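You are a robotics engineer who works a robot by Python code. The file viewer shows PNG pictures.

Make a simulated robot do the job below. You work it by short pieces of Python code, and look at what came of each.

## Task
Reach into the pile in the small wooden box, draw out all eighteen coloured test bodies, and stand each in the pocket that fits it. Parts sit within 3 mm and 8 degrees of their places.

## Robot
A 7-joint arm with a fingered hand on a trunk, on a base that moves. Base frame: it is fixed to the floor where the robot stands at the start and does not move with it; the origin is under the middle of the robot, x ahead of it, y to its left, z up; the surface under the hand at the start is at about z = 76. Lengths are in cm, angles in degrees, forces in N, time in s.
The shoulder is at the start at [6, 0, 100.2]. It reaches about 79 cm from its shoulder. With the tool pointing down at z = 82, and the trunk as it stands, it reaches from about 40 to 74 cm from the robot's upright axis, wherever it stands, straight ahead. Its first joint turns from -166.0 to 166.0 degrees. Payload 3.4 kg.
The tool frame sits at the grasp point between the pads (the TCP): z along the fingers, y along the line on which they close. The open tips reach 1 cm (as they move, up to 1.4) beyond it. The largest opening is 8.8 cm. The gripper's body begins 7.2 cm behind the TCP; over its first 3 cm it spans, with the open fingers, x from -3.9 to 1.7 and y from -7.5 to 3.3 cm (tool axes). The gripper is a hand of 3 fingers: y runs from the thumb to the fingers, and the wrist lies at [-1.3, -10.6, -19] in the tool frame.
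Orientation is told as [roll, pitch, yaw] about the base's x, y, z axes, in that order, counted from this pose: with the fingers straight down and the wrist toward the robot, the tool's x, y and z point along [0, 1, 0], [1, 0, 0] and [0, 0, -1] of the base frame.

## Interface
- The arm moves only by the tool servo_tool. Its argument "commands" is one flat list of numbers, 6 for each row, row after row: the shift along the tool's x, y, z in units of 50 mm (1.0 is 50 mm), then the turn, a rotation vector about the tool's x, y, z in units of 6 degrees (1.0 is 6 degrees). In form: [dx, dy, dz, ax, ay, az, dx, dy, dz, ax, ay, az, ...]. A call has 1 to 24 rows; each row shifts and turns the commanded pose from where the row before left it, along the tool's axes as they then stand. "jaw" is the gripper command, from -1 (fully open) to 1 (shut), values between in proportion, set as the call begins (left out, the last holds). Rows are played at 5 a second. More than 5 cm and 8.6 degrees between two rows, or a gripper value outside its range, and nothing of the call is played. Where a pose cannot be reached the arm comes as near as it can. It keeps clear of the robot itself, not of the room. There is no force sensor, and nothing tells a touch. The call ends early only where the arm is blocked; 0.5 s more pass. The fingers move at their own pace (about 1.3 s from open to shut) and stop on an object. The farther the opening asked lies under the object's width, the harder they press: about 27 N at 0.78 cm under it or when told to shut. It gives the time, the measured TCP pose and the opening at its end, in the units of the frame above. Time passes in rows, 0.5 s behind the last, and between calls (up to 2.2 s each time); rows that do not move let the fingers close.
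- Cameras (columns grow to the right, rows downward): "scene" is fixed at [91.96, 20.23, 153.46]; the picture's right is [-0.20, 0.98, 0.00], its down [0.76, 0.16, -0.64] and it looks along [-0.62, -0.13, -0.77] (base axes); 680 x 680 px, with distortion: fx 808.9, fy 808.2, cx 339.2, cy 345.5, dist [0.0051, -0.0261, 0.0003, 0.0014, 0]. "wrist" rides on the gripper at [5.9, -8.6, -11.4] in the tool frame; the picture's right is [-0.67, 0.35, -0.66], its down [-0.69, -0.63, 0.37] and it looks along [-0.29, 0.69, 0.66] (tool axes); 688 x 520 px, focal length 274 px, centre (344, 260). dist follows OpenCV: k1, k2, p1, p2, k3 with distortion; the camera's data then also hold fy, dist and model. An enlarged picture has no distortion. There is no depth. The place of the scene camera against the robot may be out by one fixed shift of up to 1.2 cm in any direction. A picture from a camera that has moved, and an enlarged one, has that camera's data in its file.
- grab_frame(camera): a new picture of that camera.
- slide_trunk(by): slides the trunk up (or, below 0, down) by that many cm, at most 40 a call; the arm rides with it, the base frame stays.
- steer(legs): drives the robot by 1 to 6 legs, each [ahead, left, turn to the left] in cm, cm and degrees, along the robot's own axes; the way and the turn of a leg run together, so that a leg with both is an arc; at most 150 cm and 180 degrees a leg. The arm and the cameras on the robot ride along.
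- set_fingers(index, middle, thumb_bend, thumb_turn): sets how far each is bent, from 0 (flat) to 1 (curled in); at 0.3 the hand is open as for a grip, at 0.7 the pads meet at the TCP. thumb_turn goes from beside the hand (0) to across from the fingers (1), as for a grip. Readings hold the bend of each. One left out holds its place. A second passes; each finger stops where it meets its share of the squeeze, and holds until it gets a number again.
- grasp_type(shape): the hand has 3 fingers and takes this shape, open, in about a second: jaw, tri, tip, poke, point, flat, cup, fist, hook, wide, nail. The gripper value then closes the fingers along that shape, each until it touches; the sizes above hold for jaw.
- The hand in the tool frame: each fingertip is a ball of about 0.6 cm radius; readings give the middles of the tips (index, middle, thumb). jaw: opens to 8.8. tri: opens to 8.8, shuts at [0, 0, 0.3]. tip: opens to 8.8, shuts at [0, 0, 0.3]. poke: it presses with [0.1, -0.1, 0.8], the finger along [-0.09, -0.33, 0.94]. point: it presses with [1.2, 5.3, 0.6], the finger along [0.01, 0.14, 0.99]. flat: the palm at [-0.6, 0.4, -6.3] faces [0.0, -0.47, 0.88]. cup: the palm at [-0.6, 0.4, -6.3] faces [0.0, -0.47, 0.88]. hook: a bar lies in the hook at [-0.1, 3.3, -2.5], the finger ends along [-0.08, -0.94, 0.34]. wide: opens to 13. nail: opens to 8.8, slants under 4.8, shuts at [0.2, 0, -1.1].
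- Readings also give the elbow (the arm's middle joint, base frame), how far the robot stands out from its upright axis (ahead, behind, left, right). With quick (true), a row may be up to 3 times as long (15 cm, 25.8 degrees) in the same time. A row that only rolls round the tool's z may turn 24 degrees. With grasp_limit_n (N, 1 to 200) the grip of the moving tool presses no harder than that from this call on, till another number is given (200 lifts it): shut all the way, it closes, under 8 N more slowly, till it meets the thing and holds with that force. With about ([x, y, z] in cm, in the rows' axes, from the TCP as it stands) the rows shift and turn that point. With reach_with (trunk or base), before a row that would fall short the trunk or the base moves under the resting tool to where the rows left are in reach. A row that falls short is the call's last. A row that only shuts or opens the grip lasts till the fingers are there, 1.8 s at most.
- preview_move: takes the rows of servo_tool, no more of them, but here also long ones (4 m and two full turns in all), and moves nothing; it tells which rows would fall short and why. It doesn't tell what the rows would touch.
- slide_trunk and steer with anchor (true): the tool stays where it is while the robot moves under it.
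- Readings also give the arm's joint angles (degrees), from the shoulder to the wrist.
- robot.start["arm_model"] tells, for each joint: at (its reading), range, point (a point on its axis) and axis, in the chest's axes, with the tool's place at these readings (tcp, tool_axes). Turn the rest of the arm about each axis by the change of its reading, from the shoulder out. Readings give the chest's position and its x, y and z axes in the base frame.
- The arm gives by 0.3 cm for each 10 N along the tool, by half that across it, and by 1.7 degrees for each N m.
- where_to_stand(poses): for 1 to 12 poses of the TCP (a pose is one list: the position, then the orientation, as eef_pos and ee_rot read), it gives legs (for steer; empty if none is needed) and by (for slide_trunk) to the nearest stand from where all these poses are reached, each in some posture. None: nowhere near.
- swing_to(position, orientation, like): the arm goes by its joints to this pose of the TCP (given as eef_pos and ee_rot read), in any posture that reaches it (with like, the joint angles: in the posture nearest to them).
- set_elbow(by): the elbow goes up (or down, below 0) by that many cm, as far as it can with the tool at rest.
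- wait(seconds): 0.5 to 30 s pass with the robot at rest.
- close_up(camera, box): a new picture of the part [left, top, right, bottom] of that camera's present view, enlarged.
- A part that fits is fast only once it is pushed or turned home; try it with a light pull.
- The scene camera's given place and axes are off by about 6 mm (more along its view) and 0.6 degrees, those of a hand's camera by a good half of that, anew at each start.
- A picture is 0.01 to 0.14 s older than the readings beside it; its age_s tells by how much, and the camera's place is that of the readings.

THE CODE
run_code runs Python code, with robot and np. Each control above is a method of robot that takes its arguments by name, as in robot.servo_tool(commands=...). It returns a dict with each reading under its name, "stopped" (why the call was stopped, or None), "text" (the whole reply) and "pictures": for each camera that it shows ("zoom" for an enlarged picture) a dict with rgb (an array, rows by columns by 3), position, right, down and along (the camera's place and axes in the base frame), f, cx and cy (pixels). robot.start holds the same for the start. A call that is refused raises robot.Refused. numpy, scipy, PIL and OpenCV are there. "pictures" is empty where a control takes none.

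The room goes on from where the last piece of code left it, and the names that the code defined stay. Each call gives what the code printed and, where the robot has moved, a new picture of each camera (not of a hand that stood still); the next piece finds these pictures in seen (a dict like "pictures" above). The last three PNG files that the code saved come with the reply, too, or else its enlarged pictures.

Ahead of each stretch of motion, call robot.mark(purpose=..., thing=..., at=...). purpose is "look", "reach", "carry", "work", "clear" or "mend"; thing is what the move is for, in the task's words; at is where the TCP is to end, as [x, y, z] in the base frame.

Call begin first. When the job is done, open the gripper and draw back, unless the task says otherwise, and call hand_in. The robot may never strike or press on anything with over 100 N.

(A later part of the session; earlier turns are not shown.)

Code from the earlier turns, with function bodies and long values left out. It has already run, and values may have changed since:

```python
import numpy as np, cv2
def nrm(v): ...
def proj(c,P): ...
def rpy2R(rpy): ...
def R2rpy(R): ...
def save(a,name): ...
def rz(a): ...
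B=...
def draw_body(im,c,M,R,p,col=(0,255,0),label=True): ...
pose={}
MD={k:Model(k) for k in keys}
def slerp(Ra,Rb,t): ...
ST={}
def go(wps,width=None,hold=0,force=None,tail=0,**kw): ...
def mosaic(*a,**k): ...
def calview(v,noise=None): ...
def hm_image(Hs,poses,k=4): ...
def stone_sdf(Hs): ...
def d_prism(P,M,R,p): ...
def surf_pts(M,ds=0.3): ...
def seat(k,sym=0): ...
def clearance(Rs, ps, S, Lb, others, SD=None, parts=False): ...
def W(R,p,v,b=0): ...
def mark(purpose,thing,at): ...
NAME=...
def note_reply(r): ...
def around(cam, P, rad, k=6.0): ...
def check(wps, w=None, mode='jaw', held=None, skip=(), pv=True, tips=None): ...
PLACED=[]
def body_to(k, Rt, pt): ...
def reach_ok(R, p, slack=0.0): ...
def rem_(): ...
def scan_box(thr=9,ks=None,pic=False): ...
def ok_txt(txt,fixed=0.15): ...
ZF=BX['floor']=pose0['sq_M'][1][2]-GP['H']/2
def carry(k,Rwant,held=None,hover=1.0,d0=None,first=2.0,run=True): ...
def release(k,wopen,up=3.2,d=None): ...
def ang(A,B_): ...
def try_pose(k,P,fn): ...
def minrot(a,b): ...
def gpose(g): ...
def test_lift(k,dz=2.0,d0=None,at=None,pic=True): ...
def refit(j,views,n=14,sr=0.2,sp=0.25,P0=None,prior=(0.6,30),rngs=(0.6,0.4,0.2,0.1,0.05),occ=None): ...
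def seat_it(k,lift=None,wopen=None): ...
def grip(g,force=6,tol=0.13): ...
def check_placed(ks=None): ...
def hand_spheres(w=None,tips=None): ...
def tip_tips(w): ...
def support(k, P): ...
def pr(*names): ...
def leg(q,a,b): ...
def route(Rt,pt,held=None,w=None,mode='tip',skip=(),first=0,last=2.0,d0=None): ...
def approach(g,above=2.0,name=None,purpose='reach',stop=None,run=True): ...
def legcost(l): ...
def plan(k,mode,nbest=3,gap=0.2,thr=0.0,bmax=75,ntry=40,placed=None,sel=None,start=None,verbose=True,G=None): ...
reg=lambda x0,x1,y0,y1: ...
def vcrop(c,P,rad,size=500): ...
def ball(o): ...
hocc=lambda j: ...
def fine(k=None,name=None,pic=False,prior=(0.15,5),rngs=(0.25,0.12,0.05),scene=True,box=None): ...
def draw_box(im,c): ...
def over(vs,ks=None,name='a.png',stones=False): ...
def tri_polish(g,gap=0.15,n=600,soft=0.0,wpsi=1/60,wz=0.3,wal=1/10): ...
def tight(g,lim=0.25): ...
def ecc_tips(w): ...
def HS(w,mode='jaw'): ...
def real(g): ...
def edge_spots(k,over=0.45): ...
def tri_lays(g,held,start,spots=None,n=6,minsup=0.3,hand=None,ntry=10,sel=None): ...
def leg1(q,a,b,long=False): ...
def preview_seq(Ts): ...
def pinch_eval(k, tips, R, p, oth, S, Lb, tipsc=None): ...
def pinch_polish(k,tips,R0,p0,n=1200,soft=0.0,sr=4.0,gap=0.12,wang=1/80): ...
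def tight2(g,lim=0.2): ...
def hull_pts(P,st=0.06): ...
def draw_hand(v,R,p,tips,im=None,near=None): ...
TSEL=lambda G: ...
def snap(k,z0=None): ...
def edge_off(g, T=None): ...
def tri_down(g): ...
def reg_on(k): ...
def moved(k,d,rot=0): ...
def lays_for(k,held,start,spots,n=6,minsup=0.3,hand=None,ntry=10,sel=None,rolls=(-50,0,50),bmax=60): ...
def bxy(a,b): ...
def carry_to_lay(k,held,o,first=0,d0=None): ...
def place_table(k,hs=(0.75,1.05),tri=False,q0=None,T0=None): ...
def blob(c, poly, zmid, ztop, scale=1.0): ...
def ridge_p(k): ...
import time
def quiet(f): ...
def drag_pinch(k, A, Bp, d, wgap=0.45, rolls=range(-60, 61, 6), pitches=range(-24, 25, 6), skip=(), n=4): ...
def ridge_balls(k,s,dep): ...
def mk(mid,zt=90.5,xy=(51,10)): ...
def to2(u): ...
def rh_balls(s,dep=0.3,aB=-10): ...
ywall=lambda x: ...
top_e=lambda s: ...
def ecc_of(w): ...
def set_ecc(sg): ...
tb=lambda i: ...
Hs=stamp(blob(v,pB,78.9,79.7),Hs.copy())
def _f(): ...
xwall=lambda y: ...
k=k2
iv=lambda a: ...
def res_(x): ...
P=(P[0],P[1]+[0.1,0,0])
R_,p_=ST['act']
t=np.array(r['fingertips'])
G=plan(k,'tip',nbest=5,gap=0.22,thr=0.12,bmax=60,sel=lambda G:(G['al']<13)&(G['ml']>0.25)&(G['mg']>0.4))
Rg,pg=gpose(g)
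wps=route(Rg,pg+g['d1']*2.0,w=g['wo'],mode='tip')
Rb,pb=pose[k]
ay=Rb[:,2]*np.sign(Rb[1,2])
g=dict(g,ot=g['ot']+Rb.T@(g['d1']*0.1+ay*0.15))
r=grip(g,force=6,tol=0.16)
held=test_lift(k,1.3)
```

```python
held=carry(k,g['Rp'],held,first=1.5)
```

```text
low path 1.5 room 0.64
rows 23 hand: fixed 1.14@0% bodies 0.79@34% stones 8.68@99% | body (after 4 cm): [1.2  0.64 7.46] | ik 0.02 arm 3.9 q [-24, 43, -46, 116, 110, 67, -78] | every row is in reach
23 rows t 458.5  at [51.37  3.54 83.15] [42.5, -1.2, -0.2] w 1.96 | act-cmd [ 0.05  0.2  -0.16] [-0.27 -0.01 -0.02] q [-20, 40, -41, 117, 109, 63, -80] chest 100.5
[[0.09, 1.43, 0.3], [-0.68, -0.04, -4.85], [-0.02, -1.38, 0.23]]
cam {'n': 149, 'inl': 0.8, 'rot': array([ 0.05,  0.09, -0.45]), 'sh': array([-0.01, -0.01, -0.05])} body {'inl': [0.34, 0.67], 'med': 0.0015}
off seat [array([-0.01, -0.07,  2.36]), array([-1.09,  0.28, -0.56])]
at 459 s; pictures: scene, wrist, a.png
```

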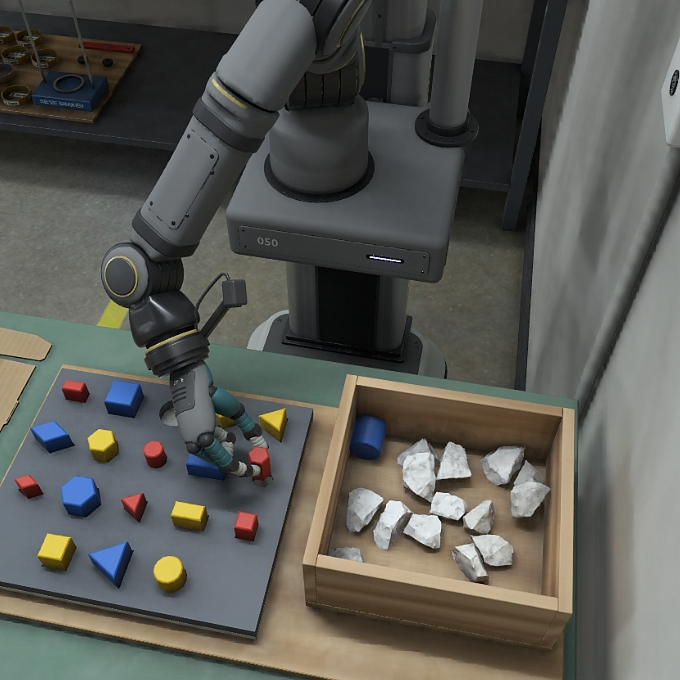

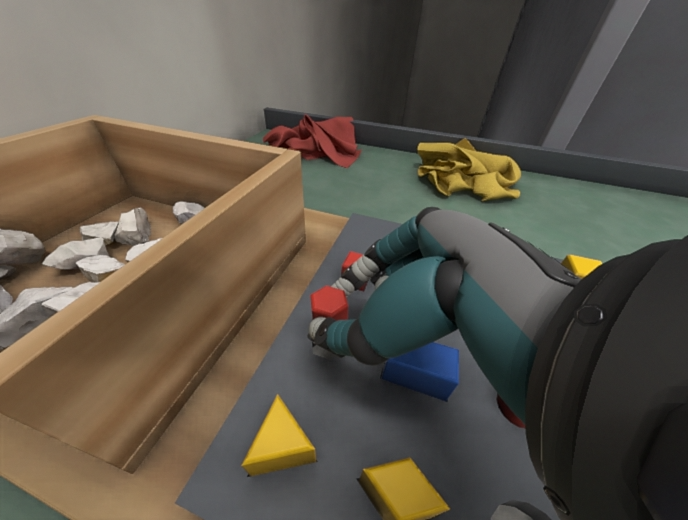

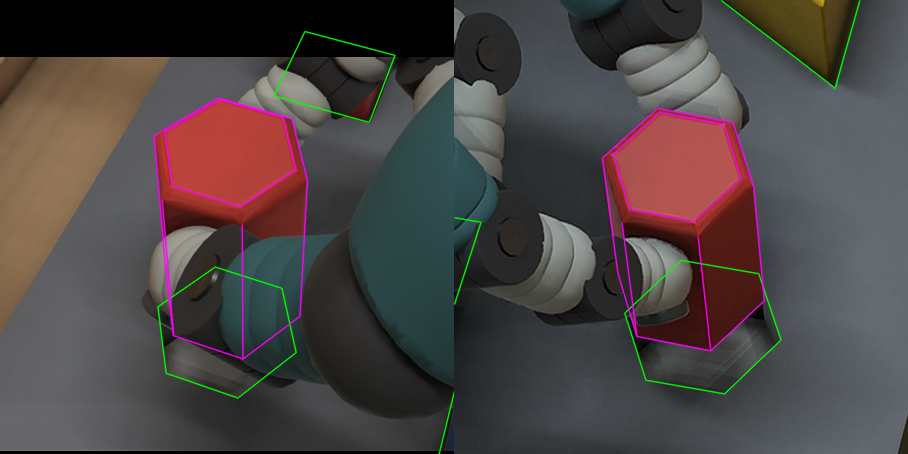

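```python
seat_it(k)
cs=scan_box(); k3='cyl_L'; refit(k3,[cs],sr=0.03,sp=0.12,n=8,floor=ZF)
ctr=np.array([47,17,79.3]); v=vcrop(cs,ctr,7,900)
over([v],stones=True,name='b.png'); save(hm_image(Hs,{j:pose[j] for j in rem_()}),'a.png')
print(pose[k3][1].round(2),pose[k3][0][:,2].round(2))
```

```text
lift 0.1 room 0.49
error before [-0.01 -0.07  2.36] [-1.1  0.3 -0.6]
4 rows t 459.8  at [51.35  3.58 80.86] [43.6, -1.5, 0.2] w 1.96 | act-cmd [ 0.03  0.18 -0.19] [-0.15  0.03 -0.15] q [-18, 45, -39, 115, 112, 66, -82] chest 100.49
cam {'n': 126, 'inl': 0.73, 'rot': array([ 0.01,  0.13, -0.38]), 'sh': array([ 0.08, -0.04,  0.01])} body {'inl': [0.34, 0.42], 'med': 0.0021}
left [ 0.08 -0.03  0.12] [ 0.5 -0.2 -0.2]
IN 17
moved: []
cyl_L [44.71 14.04 80.02] moved [-0.02 -0.   -0.04] 3 {'inl': [0.89], 'med': 0.0056} lowest 0.0
[44.71 14.04 80.02] [ 1.   -0.01  0.02]
at 460 s; pictures: scene, wrist, b.png, a.png
```

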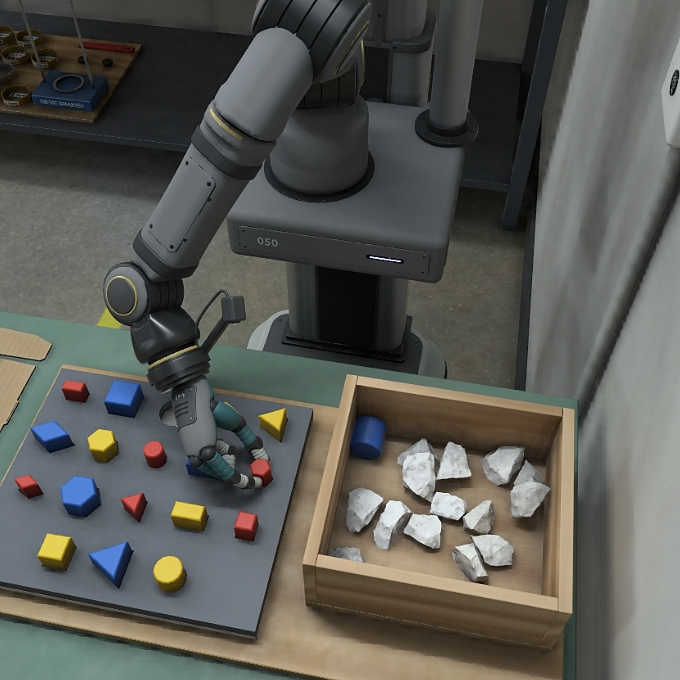

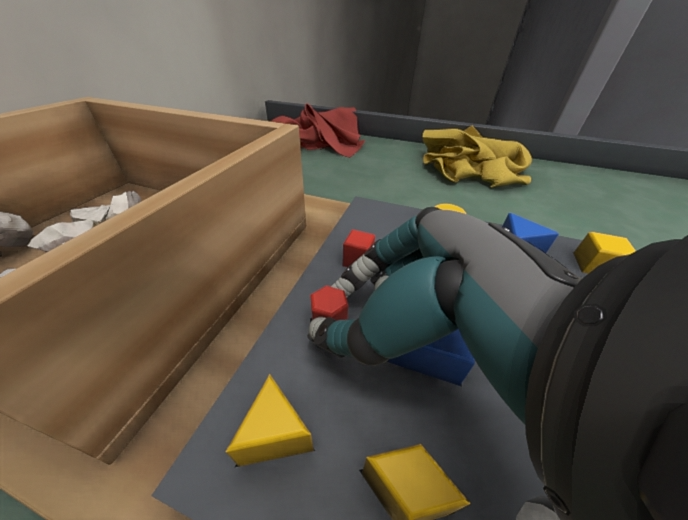

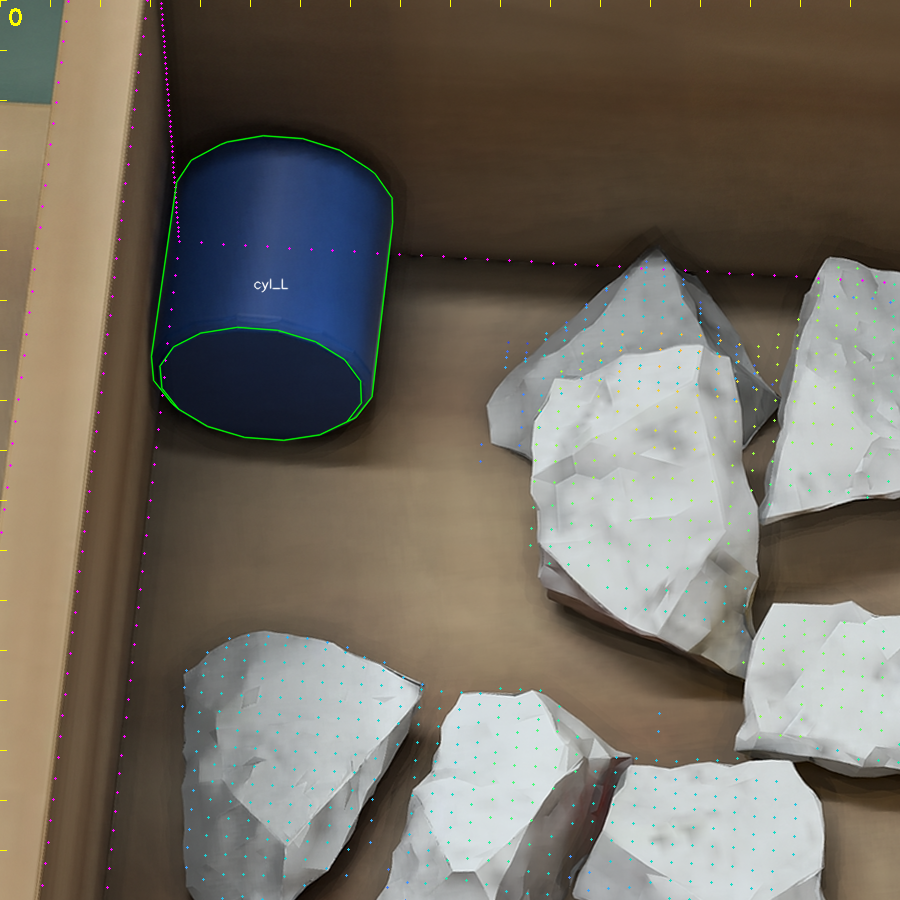

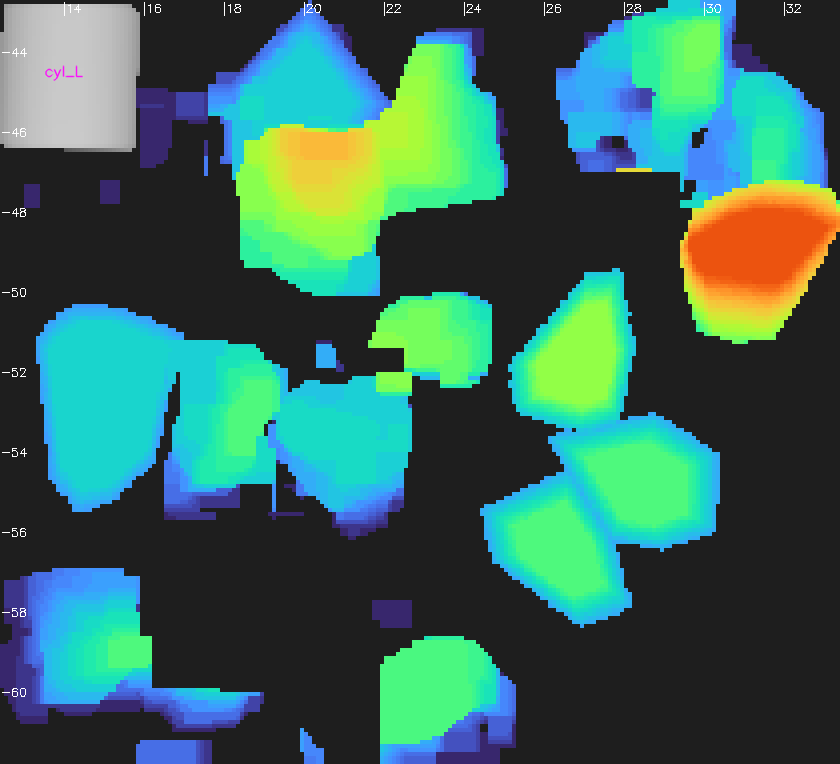

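```python
Hs=np.where(reg(42,50,12,17.45),ZF,Hs).astype(np.float32); Hs=np.where(reg(45.8,50,17,17.8),ZF,Hs).astype(np.float32); SD=stone_sdf(Hs)
pr('place_set','pick_set')
```

```text
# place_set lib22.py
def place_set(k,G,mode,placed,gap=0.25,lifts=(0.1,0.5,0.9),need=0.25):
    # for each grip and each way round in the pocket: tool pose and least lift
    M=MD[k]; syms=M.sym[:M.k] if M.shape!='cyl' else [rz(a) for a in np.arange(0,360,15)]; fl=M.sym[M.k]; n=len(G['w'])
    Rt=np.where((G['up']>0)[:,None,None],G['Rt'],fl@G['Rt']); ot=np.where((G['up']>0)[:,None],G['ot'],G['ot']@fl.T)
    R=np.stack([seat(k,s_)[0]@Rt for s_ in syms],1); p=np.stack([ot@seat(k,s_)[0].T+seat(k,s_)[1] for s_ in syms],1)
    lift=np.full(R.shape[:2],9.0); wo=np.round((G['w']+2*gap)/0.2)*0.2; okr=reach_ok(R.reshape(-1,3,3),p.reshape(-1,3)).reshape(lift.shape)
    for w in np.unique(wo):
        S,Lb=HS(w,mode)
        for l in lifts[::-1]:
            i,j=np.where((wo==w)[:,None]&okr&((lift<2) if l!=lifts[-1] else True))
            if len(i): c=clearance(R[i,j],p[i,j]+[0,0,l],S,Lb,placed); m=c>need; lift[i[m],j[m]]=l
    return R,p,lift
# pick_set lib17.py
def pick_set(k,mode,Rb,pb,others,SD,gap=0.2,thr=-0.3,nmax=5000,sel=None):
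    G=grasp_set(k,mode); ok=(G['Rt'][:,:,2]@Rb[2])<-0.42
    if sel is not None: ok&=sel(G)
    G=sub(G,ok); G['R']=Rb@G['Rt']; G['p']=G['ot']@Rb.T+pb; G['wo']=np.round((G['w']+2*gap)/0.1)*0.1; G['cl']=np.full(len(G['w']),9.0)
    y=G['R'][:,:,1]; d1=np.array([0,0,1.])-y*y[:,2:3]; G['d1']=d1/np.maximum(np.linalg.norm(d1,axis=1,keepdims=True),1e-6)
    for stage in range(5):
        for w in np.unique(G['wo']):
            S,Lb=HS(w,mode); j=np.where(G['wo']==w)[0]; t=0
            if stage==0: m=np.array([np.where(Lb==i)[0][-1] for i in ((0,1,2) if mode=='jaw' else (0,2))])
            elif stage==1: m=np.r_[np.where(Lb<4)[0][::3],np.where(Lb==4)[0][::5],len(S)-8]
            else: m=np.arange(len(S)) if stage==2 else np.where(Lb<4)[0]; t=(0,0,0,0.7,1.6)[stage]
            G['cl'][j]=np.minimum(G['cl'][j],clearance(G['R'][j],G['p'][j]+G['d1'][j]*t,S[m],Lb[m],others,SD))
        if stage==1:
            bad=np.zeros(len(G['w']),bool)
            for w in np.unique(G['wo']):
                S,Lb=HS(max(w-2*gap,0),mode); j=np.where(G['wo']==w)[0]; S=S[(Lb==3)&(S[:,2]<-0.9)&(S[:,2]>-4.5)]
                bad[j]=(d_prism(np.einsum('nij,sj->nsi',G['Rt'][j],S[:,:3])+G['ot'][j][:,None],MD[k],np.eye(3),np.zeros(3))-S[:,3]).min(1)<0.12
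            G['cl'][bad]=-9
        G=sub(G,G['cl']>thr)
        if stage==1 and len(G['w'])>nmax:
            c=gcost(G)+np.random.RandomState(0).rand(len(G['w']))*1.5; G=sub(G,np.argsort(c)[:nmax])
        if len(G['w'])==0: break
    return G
at 460 s; pictures: none, as the robot has not moved
```

```python
placed={j:pose[j] for j in PLACED}; Rc_=1.74; seatc=seat(k3)[1]; print(seatc.round(2))
VAR={'sym':tip_tips(4.0),'thumb':np.array([[0.45,0.72,0.34],[-0.78,-0.32,-3.9],[0.0,-4.5,0.2]]),'mid':np.array([[0.45,1.6,0.33],[-0.78,-0.32,-3.9],[0.0,-3.62,0.25]]),'index':np.array([[0.3,4.4,0.28],[-0.78,-0.32,-3.9],[0.0,-0.82,0.25]])}
def frame_u(t):
    # tool turn that lays the line between the balls on the tool's y
    return minrot(nrm(t[0]-t[2]),np.array([0,1.,0]))
def cyl_picks(pc,axc,vars_=('sym','thumb','mid','index'),ss=np.arange(-0.4,1.3,0.2),rolls=range(8,50,4),pits=range(-16,21,4),hs=(0,0.2,0.4)):
    out=[]; yc=np.degrees(np.arctan2(axc[1],axc[0]))
    for vn in vars_:
        t=VAR[vn]; S,Lb=hand_spheres(tips=t); F=frame_u(t); mid=(t[0]+t[2])/2
        for yw in ((90,-90) if vn=='sym' else (-90,) if vn=='index' else (90,)):
            Rs=[];Ps=[];par=[]
            for ro in rolls:
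                for pi_ in pits:
                    R=rpy2R([ro*np.sign(yw),pi_*np.sign(yw),yw+yc])@F; u=R@nrm(t[0]-t[2]); d1=nrm(np.array([0,0,1.])-u*u[2])
                    for s in ss:
                        for h in hs: Rs.append(R); Ps.append(pc+axc*s+d1*h-R@mid); par.append((ro,pi_,s,h,*d1))
            Rs=np.array(Rs);Ps=np.array(Ps);par=np.array(par); cl=clearance(Rs,Ps,S,Lb,{},SD,parts=True)[:,[0,2]]; m=np.where(cl.min(1)>0.0)[0]
            for dz in (0.8,1.8):
                if len(m): cl[m]=np.minimum(cl[m],clearance(Rs[m],Ps[m]+np.array([0,0,dz]),S,Lb,{},SD,parts=True)[:,[0,2]])
            for i in m:
                if cl[i].min()>0: out.append(dict(var=vn,yw=yw,R=Rs[i],p=Ps[i],ro=par[i,0],pit=par[i,1],s=par[i,2],h=par[i,3],cl=cl[i],al=np.degrees(np.arcsin(par[i,3]/2.3))))
    return out
Rb,pb=pose[k3]; axc=np.array([np.cos(np.radians(-0.5)),np.sin(np.radians(-0.5)),0]); pc0=np.r_[pb[:2],ZF+1.74]
CP={}
for d in [(0,1.0),(0,1.4),(0,1.8),(0,2.2),(0.8,1.8),(3.3,1.8)]:
    t0=time.time(); o=cyl_picks(pc0+[*d,0],axc); CP[d]=o; o=[a for a in o if a['cl'].min()>0.15]
    print(d,len(o),'%.0fs'%(time.time()-t0))
    for vn in VAR:
        oo=sorted([a for a in o if a['var']==vn],key=lambda a:-(min(a['s'],0.7)*30+a['ro']-a['al']))
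        for a in oo[:1]: print('    ',vn,a['yw'],'lean',a['ro'],'pitch',a['pit'],'s %.1f al %.0f'%(a['s'],a['al']),a['cl'].round(2))
```

```text
[45.33 -7.7  79.69]
(0, 1.0) 0 3s
(0, 1.4) 0 3s
(0, 1.8) 0 3s
(0, 2.2) 6 3s
     thumb 90 lean 12.0 pitch -4.0 s 0.0 al 10 [0.36 0.18]
(0.8, 1.8) 0 3s
(3.3, 1.8) 0 3s
at 460 s; pictures: none, as the robot has not moved
```

```python
def cyl_place(a,pc,axc,yaws=range(0,360,15),lifts=(0.1,0.3,0.5,0.6,0.7,0.8,0.9,1.0),need=0.15):
    t=VAR[a['var']]; S,Lb=hand_spheres(tips=t); Q=minrot(axc,np.array([0,0,1.])); out=[]
    Rs=np.array([rz(y)@Q@a['R'] for y in yaws]); Ps=np.array([seatc+rz(y)@Q@(a['p']-pc) for y in yaws]); ok=reach_ok(Rs,Ps); lift=np.full(len(Rs),9.0)
    for l in lifts[::-1]:
        c=clearance(Rs,Ps+[0,0,l],S,Lb,placed,None); lift[(c>need)&ok]=l
    return Rs,Ps,lift
for d in [(0,1.6),(0,1.9),(0,2.2)]:
    pc=pc0+[*d,0]; o=cyl_picks(pc,axc,vars_=('thumb','mid','index'),ss=np.arange(-0.8,0.3,0.2),rolls=range(8,42,4),pits=range(-12,13,4)); o=[a for a in o if a['cl'].min()>0.15]; CP[d]=o
    print(d,len(o))
    for vn in VAR:
        oo=sorted([a for a in o if a['var']==vn],key=lambda a:-(a['s']*40+a['ro']-a['al']*0.7+min(a['cl'].min(),0.3)*40)); seen_=[]
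        for a in oo:
            if any(abs(a['ro']-b['ro'])<7 for b in seen_): continue
            seen_.append(a); Rs,Ps,lift=cyl_place(a,pc,axc); j=np.where(lift<=lift.min()+0.05)[0]
            print('    ',vn,'lean',a['ro'],'pitch',a['pit'],'s %.1f al %.0f'%(a['s'],a['al']),a['cl'].round(2),'lift',lift.min(),[R2rpy(Rs[i]).round().astype(int).tolist() for i in j[:6]] if lift.min()<2 else '')
            if len(seen_)>=3: break
```

```text
(0, 1.6) 0
(0, 1.9) 28
     thumb lean 12.0 pitch -4.0 s -0.0 al 10 [0.22 0.17] lift 9.0 
(0, 2.2) 28
     thumb lean 12.0 pitch -4.0 s -0.0 al 10 [0.36 0.18] lift 9.0 
     thumb lean 20.0 pitch 0.0 s -0.6 al 10 [0.21 0.18] lift 9.0 
     mid lean 16.0 pitch 0.0 s -0.8 al 10 [0.15 0.25] lift 9.0 
     mid lean 8.0 pitch 0.0 s -0.8 al 10 [0.17 0.22] lift 9.0 
     index lean 28.0 pitch 0.0 s -0.6 al 10 [0.31 0.2 ] lift 1.0 [[62, 3, -92], [62, 3, -77]]
     index lean 20.0 pitch 0.0 s -0.6 al 10 [0.32 0.16] lift 9.0
at 460 s; pictures: none, as the robot has not moved
```

```python
Rcyl=minrot(Rb[:,2]*np.sign(Rb[0,2]),axc)@Rb
VAR['mid']=np.array([[0.48,1.65,0.3],[-0.78,-0.32,-3.9],[0.0,-3.62,0.25]]); VAR['mid2']=np.array([[0.48,2.05,0.3],[-0.78,-0.32,-3.9],[0.0,-3.2,0.25]])
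EC={}
for dy in (1.8,2.05,2.3):
    P2=(Rcyl,pc0+[0,dy,0])
    for vn in ('thumb','mid','mid2','sym'):
        t=VAR[vn]; best=None
        for ro,pi_,h in ((14,0,0.25),(20,6,0.4)):
            Rs0=rpy2R([ro,pi_,90])@frame_u(t); ps0=P2[1]+axc*-0.85+[0,0,h]-Rs0@(t[0]+t[2])/2
            try: e=quiet(lambda:try_pose(k3,P2,lambda:pinch_polish(k3,t,Rs0,ps0,n=450,wang=1/100)))
            except Exception as ex: continue
            if best is None or e['pc']<best['pc']: best=e
        e=best; EC[dy,vn]=e
        if e: T_=t[[0,2]]@e['R'].T+e['p']-P2[1]; print(dy,vn,'pc %.2f'%e['pc'],e['parts'][[0,2]].round(2),e['gaps'].round(2),'al %.0f mg %.2f me %.2f'%(e['al'],e['mg'],e['me']),R2rpy(e['R']).round(),'ball heights',T_[:,2].round(2),'s',T_[:,0].round(2))
```

```text
1.8 thumb pc -3.23 [0.25 0.26] [0.48 0.16] al 5 mg 0.83 me 0.22 [12. -2. 85.] ball heights [0.27 0.14] s [-0.8  -0.81]
1.8 mid pc -2.73 [0.25 0.25] [0.54 0.14] al 9 mg 0.56 me 0.49 [11.  6. 89.] ball heights [0.   0.49] s [-1.11 -0.73]
1.8 mid2 pc -2.30 [0.24 0.22] [0.62 0.12] al 12 mg 0.56 me 0.56 [13.  8. 88.] ball heights [0.02 0.73] s [-1.11 -0.79]
1.8 sym pc -1.69 [0.23 0.11] [0.58 0.12] al 13 mg 0.58 me 0.54 [14. 12. 92.] ball heights [-0.18  1.02] s [-1.08 -0.85]
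2.05 thumb pc -3.25 [0.26 0.31] [0.18 0.46] al 4 mg 0.63 me 0.47 [14. -0. 85.] ball heights [0.18 0.17] s [-1.01 -1.  ]
2.05 mid pc -3.11 [0.25 0.24] [0.44 0.24] al 6 mg 0.52 me 0.40 [14.  2. 86.] ball heights [0.15 0.26] s [-1.12 -1.  ]
2.05 mid2 pc -2.54 [0.25 0.25] [0.54 0.18] al 12 mg 0.55 me 0.41 [18.  5. 87.] ball heights [0.24 0.6 ] s [-1.11 -0.87]
2.05 sym pc -1.86 [0.22 0.13] [0.36 0.34] al 11 mg 0.50 me 0.34 [18. 12. 91.] ball heights [-0.16  0.98] s [-1.15 -0.99]
2.3 thumb pc -3.21 [0.27 0.26] [0.14 0.5 ] al 5 mg 0.68 me 0.51 [12. -3. 85.] ball heights [0.32 0.05] s [-0.96 -0.93]
2.3 mid pc -3.05 [0.26 0.25] [0.28 0.42] al 7 mg 0.53 me 0.34 [15.  1. 87.] ball heights [0.24 0.25] s [-1.11 -0.96]
2.3 mid2 pc -2.58 [0.25 0.23] [0.3  0.38] al 11 mg 0.54 me 0.31 [17.  5. 87.] ball heights [0.23 0.56] s [-1.11 -0.88]
2.3 sym pc -1.78 [0.25 0.05] [0.4  0.28] al 11 mg 0.54 me 0.27 [20.  7. 92.] ball heights [0.04 0.79] s [-1.11 -0.9 ]
at 460 s; pictures: none, as the robot has not moved
```

```python
tM=VAR['mid']; Rh=rpy2R([14,1,86]); S,Lb=hand_spheres(tips=tM)
def roll_path(pc,th0=-14,u=2.15,press=0.17,n=6,x=-0.25):
    return np.array([pc+[x,uu+(2.34-press)*np.sin(np.radians(th0)+uu/2.34),(2.34-press)*np.cos(np.radians(th0)+uu/2.34)] for uu in np.linspace(0,u,n)])
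for th0 in (-10,-14,-18):
    bp=roll_path(pc0,th0); print(th0,bp[[0,-1]].round(2).tolist(),clearance(np.array([Rh]*len(bp)),bp-Rh@tM[2],S,Lb,{},SD,parts=True)[:,[0,2]].round(2).T.tolist())
l1=leg(ST['q'],ST['act'],(Rh,bp[0]-Rh@tM[2])); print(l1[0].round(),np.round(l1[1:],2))
e=EC[2.05,'mid']; P2=(Rcyl,pc0+[0,2.05,0]); h2=(k3,e['R'].T@P2[0],e['R'].T@(P2[1]-e['p']))
pr('lay_pose','support')
```

```text
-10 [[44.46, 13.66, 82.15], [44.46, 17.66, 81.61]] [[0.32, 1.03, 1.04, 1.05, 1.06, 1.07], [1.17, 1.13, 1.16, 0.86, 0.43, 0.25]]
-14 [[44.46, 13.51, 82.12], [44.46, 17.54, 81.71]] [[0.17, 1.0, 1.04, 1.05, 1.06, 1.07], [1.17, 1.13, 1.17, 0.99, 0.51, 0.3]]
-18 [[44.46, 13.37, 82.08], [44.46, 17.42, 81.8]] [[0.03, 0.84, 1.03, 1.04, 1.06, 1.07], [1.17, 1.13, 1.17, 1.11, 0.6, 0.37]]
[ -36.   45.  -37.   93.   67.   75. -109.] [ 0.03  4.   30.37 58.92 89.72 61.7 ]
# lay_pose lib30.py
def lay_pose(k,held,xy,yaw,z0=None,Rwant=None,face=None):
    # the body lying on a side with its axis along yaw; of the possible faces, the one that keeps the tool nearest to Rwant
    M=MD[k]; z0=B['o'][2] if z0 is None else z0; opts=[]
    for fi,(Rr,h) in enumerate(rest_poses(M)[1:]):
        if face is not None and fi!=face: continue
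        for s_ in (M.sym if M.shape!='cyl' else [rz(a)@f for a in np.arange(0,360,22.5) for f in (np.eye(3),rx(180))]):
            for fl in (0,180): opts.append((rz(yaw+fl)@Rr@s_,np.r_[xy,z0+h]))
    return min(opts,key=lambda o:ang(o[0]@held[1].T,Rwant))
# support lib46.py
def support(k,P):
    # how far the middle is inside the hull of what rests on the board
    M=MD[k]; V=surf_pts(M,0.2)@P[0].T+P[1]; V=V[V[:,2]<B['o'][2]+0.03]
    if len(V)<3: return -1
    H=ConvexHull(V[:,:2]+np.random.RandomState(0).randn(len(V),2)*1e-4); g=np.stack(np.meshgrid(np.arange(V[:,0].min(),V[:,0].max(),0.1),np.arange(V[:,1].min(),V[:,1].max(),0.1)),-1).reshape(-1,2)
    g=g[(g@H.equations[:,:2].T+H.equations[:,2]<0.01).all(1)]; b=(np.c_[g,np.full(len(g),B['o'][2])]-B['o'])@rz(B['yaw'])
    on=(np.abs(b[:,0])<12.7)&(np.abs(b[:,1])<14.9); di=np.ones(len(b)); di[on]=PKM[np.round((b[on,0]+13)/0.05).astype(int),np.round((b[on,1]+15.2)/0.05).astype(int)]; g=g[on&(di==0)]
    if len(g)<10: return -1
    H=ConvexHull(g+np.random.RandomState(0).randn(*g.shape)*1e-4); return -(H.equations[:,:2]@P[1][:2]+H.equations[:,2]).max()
at 460 s; pictures: none, as the robot has not moved
```

```python
def relean(k,held,tips,start,spots,betas=(40,48,55),n=6,sE=0.85):
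    out=[]; placed={j:pose[j] for j in PLACED}; t=np.array(tips,float); to=t.copy(); to[0,1]+=0.55; to[2,1]-=0.55; S,Lb=hand_spheres(tips=to); Sc,Lc=hand_spheres(tips=t); mid=(t[0]+t[2])/2; ut=nrm(t[0]-t[2]); zc=B['o'][2]+1.74
    at=held[1][:,2]*np.sign(-(mid-held[2])@held[1][:,2]); ut0=nrm(ut-at*(ut@at)); wt=np.cross(at,ut0); wt*=np.sign(-wt[2])   # tool axes: to the free end, across, up
    for xy,yaw in spots:
        a=np.array([np.cos(np.radians(yaw)),np.sin(np.radians(yaw)),0]); Z=np.array([0,0,1.]); R=np.c_[a,Z,np.cross(a,Z)]@np.c_[at,wt,np.cross(at,wt)].T; pc=np.r_[xy,zc]; T=(R,pc-R@held[2]); P=(R@held[1],pc)
        if not reach_ok(T[0][None],T[1][None])[0]: continue
        Pk=surf_pts(MD[k],0.5)@P[0].T+pc; cb=min(d_prism(Pk,MD[j],*placed[j]).min() for j in placed); c0=clearance(T[0][None],T[1][None],S,Lb,placed,None)[0]
        if cb<0.45 or c0<0.25: continue
        l0=leg(start[0],start[1],T)
        if l0[1]>0.15 or l0[2]<0.5: continue
        u=nrm(np.cross(Z,a)); u*=np.sign(u@R@ut)
        for end in (1,-1):
            for be in betas:
                zt=-(a*end*np.cos(np.radians(be))+Z*np.sin(np.radians(be))); z0=nrm(np.array([0,0,1.])-ut*ut[2]); R2=np.c_[u,zt,np.cross(u,zt)]@np.c_[ut,z0,np.cross(ut,z0)].T; p2=pc+a*end*sE+[0,0,0.05]-R2@mid
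                if not reach_ok(R2[None],p2[None])[0]: continue
                Rs=np.array([slerp(R,R2,f) for f in np.linspace(0,1,5)]); m0=T[1]+R@mid; m1=p2+R2@mid; Ps=np.array([m0+(m1-m0)*f-Q@mid for f,Q in zip(np.linspace(0,1,5),Rs)]); c1=clearance(Rs,Ps,S,Lb,placed,None).min()
                if c1<0.25: continue
                l1=leg(l0[0],T,(R2,p2))
                if l1[1]>0.15 or l1[2]<0.5: continue
                Q=minrot(a*end,Z); ys=np.arange(0,360,15); Rp=np.array([rz(y)@Q@R2 for y in ys]); Pp=np.array([seatc+rz(y)@Q@(p2-pc) for y in ys]); c2=clearance(Rp,Pp+[0,0,0.1],S,Lb,placed,None); okk=reach_ok(Rp,Pp)&(c2>0.3); best=None
                for j in sorted(np.where(okk)[0],key=lambda j:ang(Rp[j],R2))[:3]:
                    l2=leg(l1[0],(R2,p2),(Rp[j],Pp[j]))
                    if l2[1]<0.15 and l2[2]>0.5 and (best is None or legcost(l2)<best[0]): best=(legcost(l2),j,l2)
                if best: j=best[1]; out.append(dict(cost=legcost(l0)+legcost(l1)+best[0]-min(c0,c1,c2[j],cb,0.8)+np.linalg.norm(pc[:2]-seatc[:2])/40,xy=xy,yaw=yaw,P=P,T=T,R2=R2,p2=p2,Rp=Rp[j],pp=Pp[j],end=end,be=be,a=a,cl=np.array([cb,c0,c1,c2[j]]),q=(l0[0],l1[0],best[2][0])))
    out.sort(key=lambda o:o['cost'])
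    for o in out[:n]: print('%.2f'%o['cost'],np.round(o['xy'],1),o['yaw'],'end',o['end'],'beta',o['be'],o['cl'].round(2),R2rpy(o['T'][0]).round(),R2rpy(o['R2']).round(),R2rpy(o['Rp']).round()); print('      ',*[q.round() for q in o['q']])
    return out
tC=tM.copy(); tC[0,1]-=0.45; tC[2,1]+=0.4
l2=leg(l1[0],(Rh,bp[0]-Rh@tM[2]),(e['R'],e['p']))
spots=[((48.1,-7.7),y) for y in (0,180)]+[((x,y),yw) for x,y in ((48.0,-10.0),(48.0,-5.4),(63.9,4.3),(64.5,4.0),(63.9,-19.3),(48.3,4.8),(48.3,1.3)) for yw in (0,180,90,-90,45,-45,135,-135)]+[((x,y),yw) for x,y in ((42.8,-7.7),(43.0,-6.5),(43.0,-8.8)) for yw in (90,-90)]
t0=time.time(); RL=relean(k3,h2,tC,(l2[0],(e['R'],e['p'])),spots,n=8); print(time.time()-t0,len(RL))
```

```text
0.79 [43.  -6.5] -90 end 1 beta 55 [1.24 1.17 1.16 0.7 ] [14.  1. -3.] [35.  3. -5.] [-55.  -5.  -3.]
       [-32.  28. -57. 133. 101.  41. -96.] [-11.  39. -50. 124.  99.  66. -87.] [-69.  55. -55. 128.  93. -23. -75.]
1.04 [43.  -6.5] -90 end 1 beta 40 [1.24 1.17 0.3  0.47] [14.  1. -3.] [50.  4. -4.] [-40.  -4. -19.]
       [-32.  28. -57. 133. 101.  41. -96.] [ -1.  48. -44. 117. 100.  81. -81.] [-78.  81. -78. 122.  58.  23. -13.]
1.04 [43.  -6.5] -90 end 1 beta 48 [1.24 1.17 0.78 0.35] [14.  1. -3.] [42.  4. -5.] [-48.  -5. -19.]
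       [-32.  28. -57. 133. 101.  41. -96.] [ -6.  43. -47. 121.  99.  74. -84.] [-81.  91. -79. 119.  53.  28.  -7.]
1.06 [ 63.9 -19.3] -90 end -1 beta 40 [3.01 1.22 0.68 0.42] [14.  1. -3.] [-50.  -5.  -4.] [40.  3. 10.]
       [  4.  70. -49.  55.  88.  57. -54.] [-37.  89. -77.  79.  67.  16. -37.] [  0.  49. -41. 105.  89.  77. -84.]
1.06 [42.8 -7.7] -90 end 1 beta 55 [2.39 1.22 0.38 0.7 ] [14.  1. -3.] [35.  3. -5.] [-55.  -5.  -3.]
       [-29.  28. -56. 132. 100.  42. -96.] [ -9.  40. -49. 123.  98.  67. -87.] [-66.  52. -52. 128.  90. -26. -75.]
1.06 [ 63.9 -19.3] -90 end -1 beta 48 [3.01 1.22 1.15 0.4 ] [14.  1. -3.] [-42.  -5.  -4.] [48.  4. -5.]
       [  4.  70. -49.  55.  88.  57. -54.] [-33.  80. -71.  79.  71.  17. -46.] [  1.  48. -40. 113.  99.  77. -80.]
1.12 [43.  -8.8] -90 end 1 beta 55 [1.39 1.22 0.28 0.7 ] [14.  1. -3.] [35.  3. -5.] [-55.  -5.  -3.]
       [-25.  28. -54. 130.  98.  43. -96.] [ -6.  40. -48. 121.  96.  68. -87.] [-64.  50. -50. 128.  88. -29. -75.]
1.24 [64.5  4. ] -90 end 1 beta 40 [2.49 1.25 0.41 0.47] [14.  1. -3.] [50.  4. -4.] [-40.  -4. -19.]
       [-29.  60. -48.  77.  86.  39. -43.] [ -6.  65. -33.  71. 104.  60. -48.] [-77.  78. -76. 122.  51.  20.  -8.]
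9.628880023956299 39
at 460 s; pictures: none, as the robot has not moved
```

```python
release('hex_S',2.8,up=3.2)
k=k3; bp=roll_path(pc0,-13); tH=np.array([0,-3.62,0.22]); hov=bp[0]+[0.2,0.35,1.5]-Rh@tH
wps=route(Rh,hov,w=6.0); txt=check(wps,w=6.0,mode='tip'); assert ok_txt(txt,0.0)
mark('reach',NAME[k],bp[0]-Rh@tH); r=go(wps,width=6.0,force=8); print(r['fingertips'],r.get('bend'))
r=robot.set_fingers(index=0.615); note_reply(r); print(r['fingertips'],r['bend'])
c=fine(k,prior=(0.15,3),pic=True); check_placed(['hex_S'])
```

```text
rows 3 hand: fixed 0.78@0% bodies 0.46@0% stones 8.20@0% | ik 0.01 arm 3.9 q [-20, 39, -42, 116, 107, 65, -78]
5 rows t 462.1  at [51.26  3.61 83.94] [43.5, -1.5, 0.3] w 2.95 | act-cmd [-0.07  0.22 -0.31] [-0.19  0.02 -0.21] q [-20, 39, -41, 116, 108, 64, -78] chest 100.49
path height 89.5 room 1.07
rows 14 hand: fixed 0.56@96% bodies 1.51@98% stones 1.68@98% | ik 0.02 arm 4.0 q [-37, 43, -37, 92, 65, 77, -107] | every row is in reach
14 rows t 465.5  at [45.21 17.47 83.78] [14.2, 0.9, 86.0] w 5.83 | act-cmd [ 0.18  0.17 -0.31] [-0.21  0.09 -0.24] q [-37, 44, -38, 92, 66, 77, -107] chest 100.51
[[-0.01, 3.58, 0.23], [-0.63, -0.24, -4.05], [0.05, -3.72, 0.19]] [0.43, 0.93, 0.44, 0.99]
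[[0.49, 2.11, 0.25], [-0.63, -0.24, -4.05], [0.05, -3.72, 0.19]] [0.57, 0.93, 0.44, 0.99]
cam {'n': 0, 'inl': None, 'rot': None, 'sh': None}
cyl_L moved [-0.08 -0.04 -0.16] [-4.5  1.6 -0.3] {'inl': [0.11, 0.7], 'med': 0.0028, 'phases': [0.0028, 0.0038, 0.0051, 0.0076]}
hex_S off [ 0.07 -0.04 -0.01] [-0.2  0.1 -0.5] [0.42]
at 467 s; pictures: scene, wrist, a.png
```

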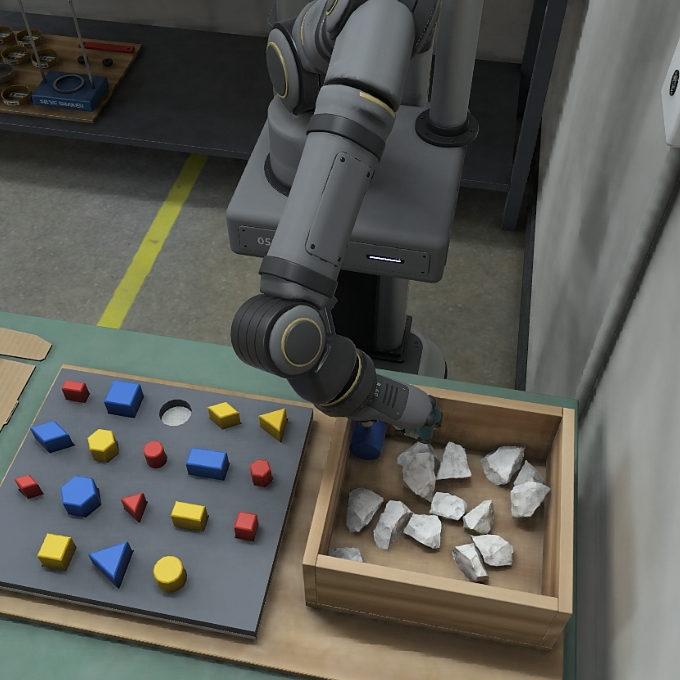

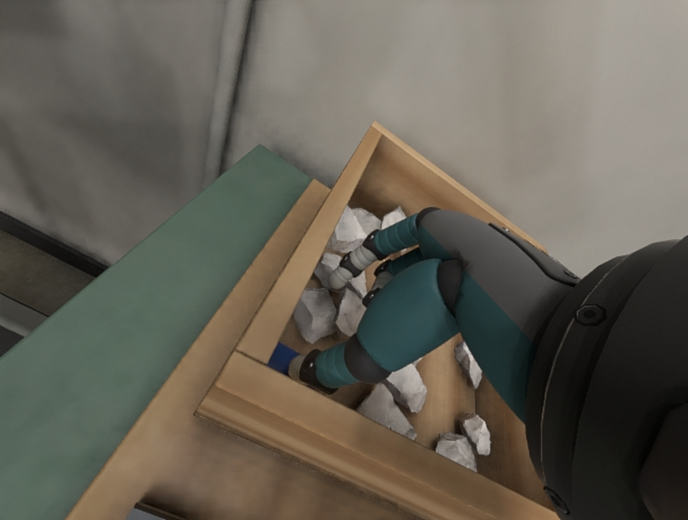

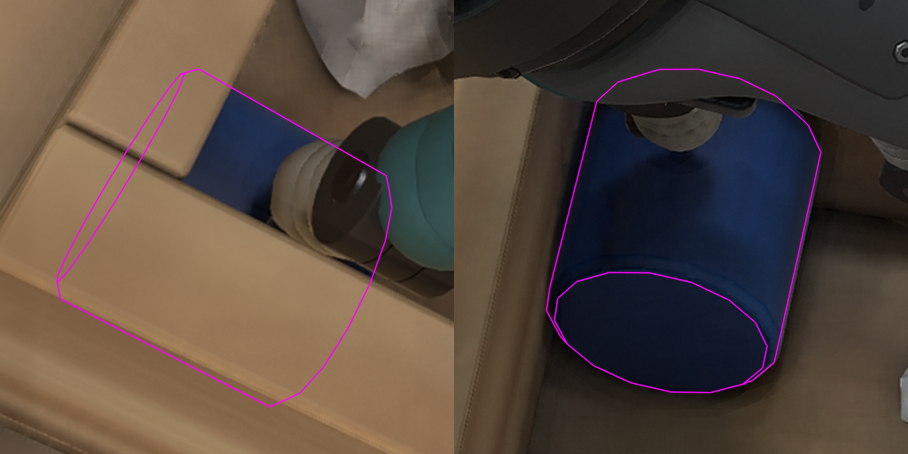

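```python
pose[k]=(Rcyl,pc0.copy()); pr('draw_box')
cw=calview(mosaic('wrist',[180,100,520,520],3.0)); im=cw['rgb'].copy(); draw_box(im,cw); draw_body(im,cw,MD[k],*pose[k]); save(im,'a.png')
cs=calview(around('scene',pc0+[0,2,1],5)); v=vcrop(cs,pc0+[0,2,1.5],4.5,800); im=v['rgb'].copy(); draw_body(im,v,MD[k],*pose[k])
for i in (0,2):
    P_=tb(i); u=proj(v,P_); cv2.circle(im,(int(u[0]),int(u[1])),int(0.6*v['f']/np.linalg.norm(P_-v['position'])),(0,255,255),1,cv2.LINE_AA)
save(im,'b.png'); print(tb(2).round(2))
```

```text
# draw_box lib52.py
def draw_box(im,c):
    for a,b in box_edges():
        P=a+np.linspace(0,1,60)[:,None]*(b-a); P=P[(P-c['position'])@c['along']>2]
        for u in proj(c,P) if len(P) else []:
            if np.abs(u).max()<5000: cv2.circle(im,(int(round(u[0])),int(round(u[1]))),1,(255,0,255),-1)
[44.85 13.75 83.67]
at 467 s; pictures: a.png, b.png
```

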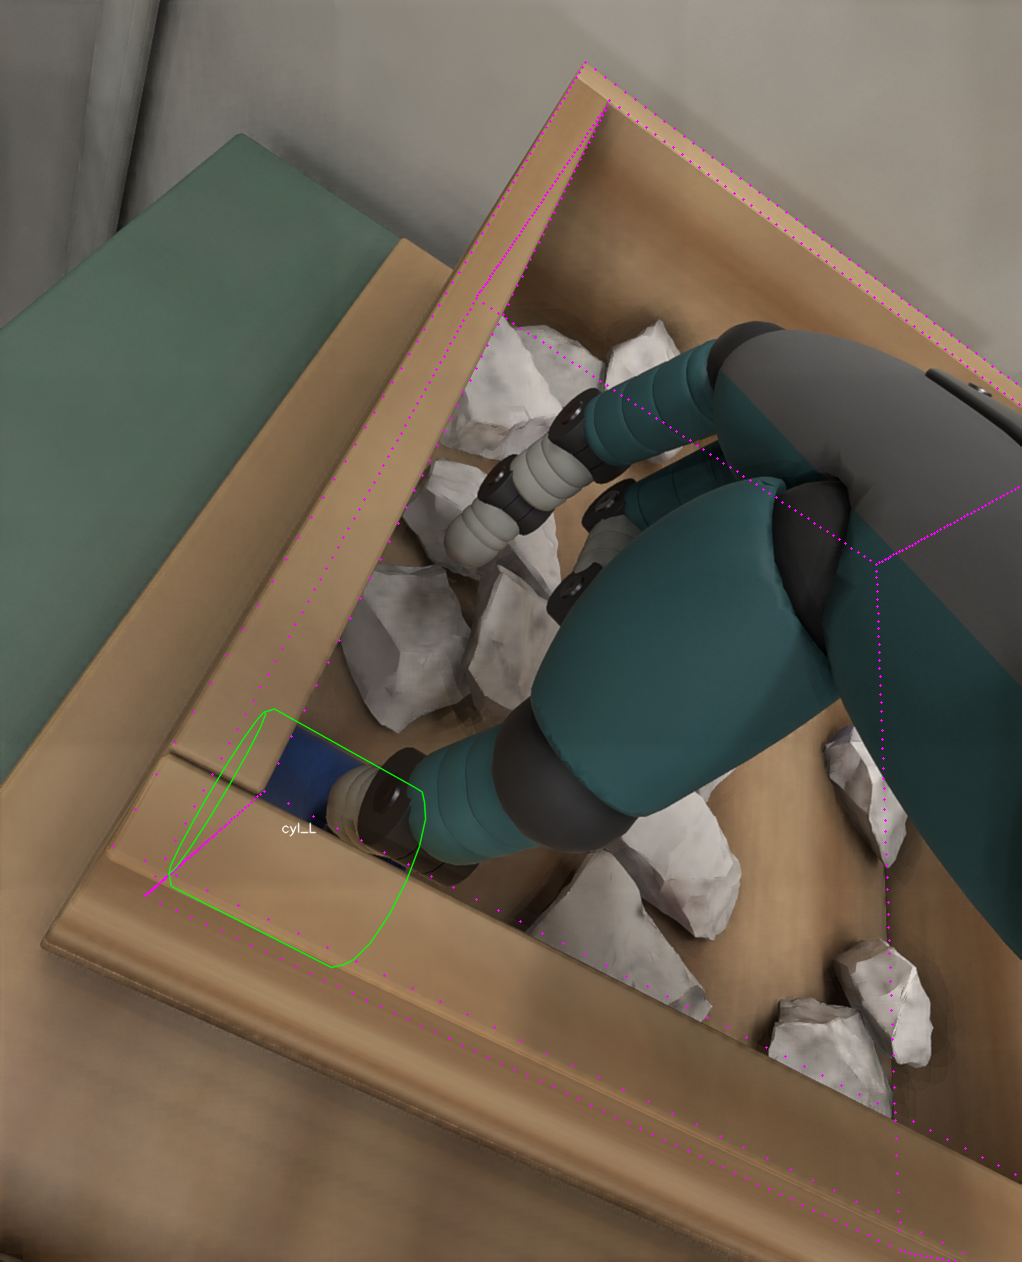

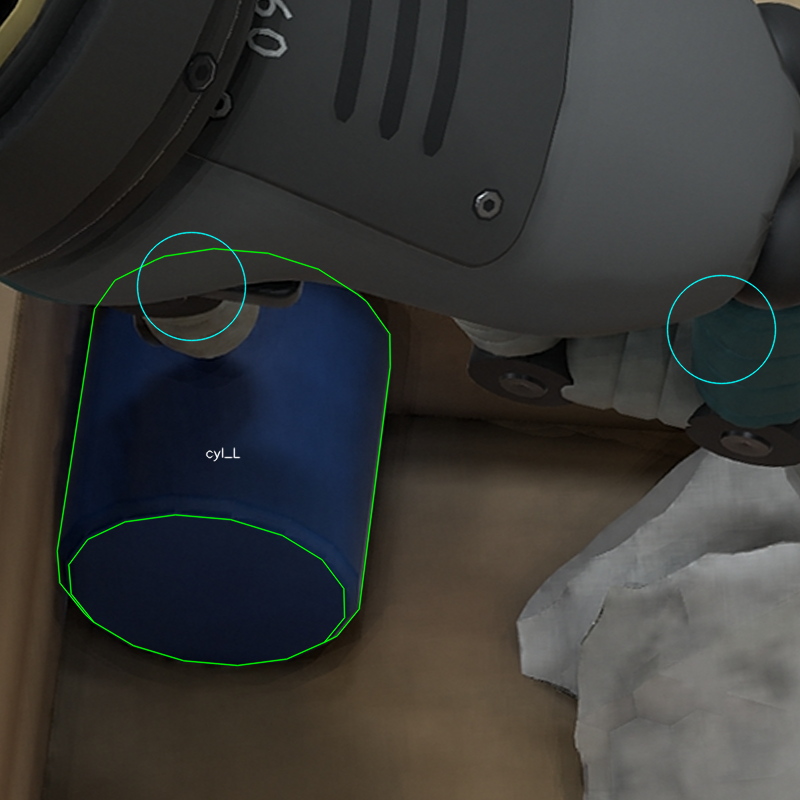

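```python
pr('note_reply','tocmd','tcp_of'); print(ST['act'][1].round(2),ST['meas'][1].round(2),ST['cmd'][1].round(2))
```

```text
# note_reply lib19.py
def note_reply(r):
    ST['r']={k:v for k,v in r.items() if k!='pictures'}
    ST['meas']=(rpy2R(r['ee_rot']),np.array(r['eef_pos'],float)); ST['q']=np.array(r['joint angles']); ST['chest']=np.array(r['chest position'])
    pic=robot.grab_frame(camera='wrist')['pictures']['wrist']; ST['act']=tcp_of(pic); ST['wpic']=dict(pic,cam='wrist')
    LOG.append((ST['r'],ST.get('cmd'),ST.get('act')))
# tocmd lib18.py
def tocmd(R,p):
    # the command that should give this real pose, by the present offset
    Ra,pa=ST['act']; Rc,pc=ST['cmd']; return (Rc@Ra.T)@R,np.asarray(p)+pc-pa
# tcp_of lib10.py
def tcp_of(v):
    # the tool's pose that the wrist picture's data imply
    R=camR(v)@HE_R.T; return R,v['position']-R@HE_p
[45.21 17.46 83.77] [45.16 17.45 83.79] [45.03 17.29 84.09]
at 467 s; pictures: none, as the robot has not moved
```

```python
bias=np.array([0.03,0.13,-0.13]); tT=np.array(ST['r']['fingertips'][2]); bp=roll_path(pc0,-13,u=2.2,press=0.17,n=7)
r=go([W(Rh,bp[0]+[0,0.03,0.55]-Rh@tT-bias,1.0,0.15),W(Rh,bp[0]-Rh@tT-bias,0.4)]); print(r['fingertips'],(tb(2)+bias).round(2),bp[0].round(2))
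mark('work',NAME[k],bp[-1]-Rh@tT); R_,p_=ST['act']; off=ST['cmd'][1]-(bp[0]-Rh@tT)
wps=[(ST['cmd'][0],b-Rh@tT+off,0.6,0.2) for b in bp[1:]]; wps[-1]=(*wps[-1][:3],0)
r=go(wps); print(r['fingertips'],(tb(2)+bias).round(2),bp[-1].round(2))
cs=calview(around('scene',pc0+[0,2,1],5)); cw=calview(mosaic('wrist',[180,100,520,520],3.0)); R_,p_=ST['act']
refit(k,[cs],P0=moved(k,(0,2.0)),sr=0.03,sp=0.3,n=10,floor=ZF,occ=hocc(k))
over([vcrop(cw,pose[k][1],4.5,650),vcrop(cs,pose[k][1],4.5,650)])
```

```text
3 rows t 467.9  at [44.83 17.24 82.57] [14.2, 0.9, 85.9] w 3.72 | act-cmd [ 0.21  0.28 -0.11] [-0.21  0.2  -0.33] q [-36, 44, -37, 93, 67, 76, -109] chest 100.51
[[0.44, 1.48, 0.38], [-0.63, -0.24, -4.05], [0.05, -3.72, 0.19]] [44.5  13.67 82.34] [44.46 13.55 82.13]
7 rows t 469.7  at [44.96 21.32 81.82] [14.0, 1.1, 86.0] w 3.75 | act-cmd [ 0.35  0.25 -0.39] [-0.34  0.24 -0.41] q [-39, 46, -34, 90, 68, 72, -105] chest 100.5
[[0.44, 1.48, 0.38], [-0.63, -0.24, -4.05], [0.05, -3.72, 0.19]] [44.63 17.74 81.59] [44.46 17.66 81.65]
cyl_L [44.72 15.73 80.  ] moved [ 0.01  1.69 -0.01] 22 {'inl': [0.5], 'med': 0.0022} lowest 0.0
at 470 s; pictures: scene, wrist, a.png
```

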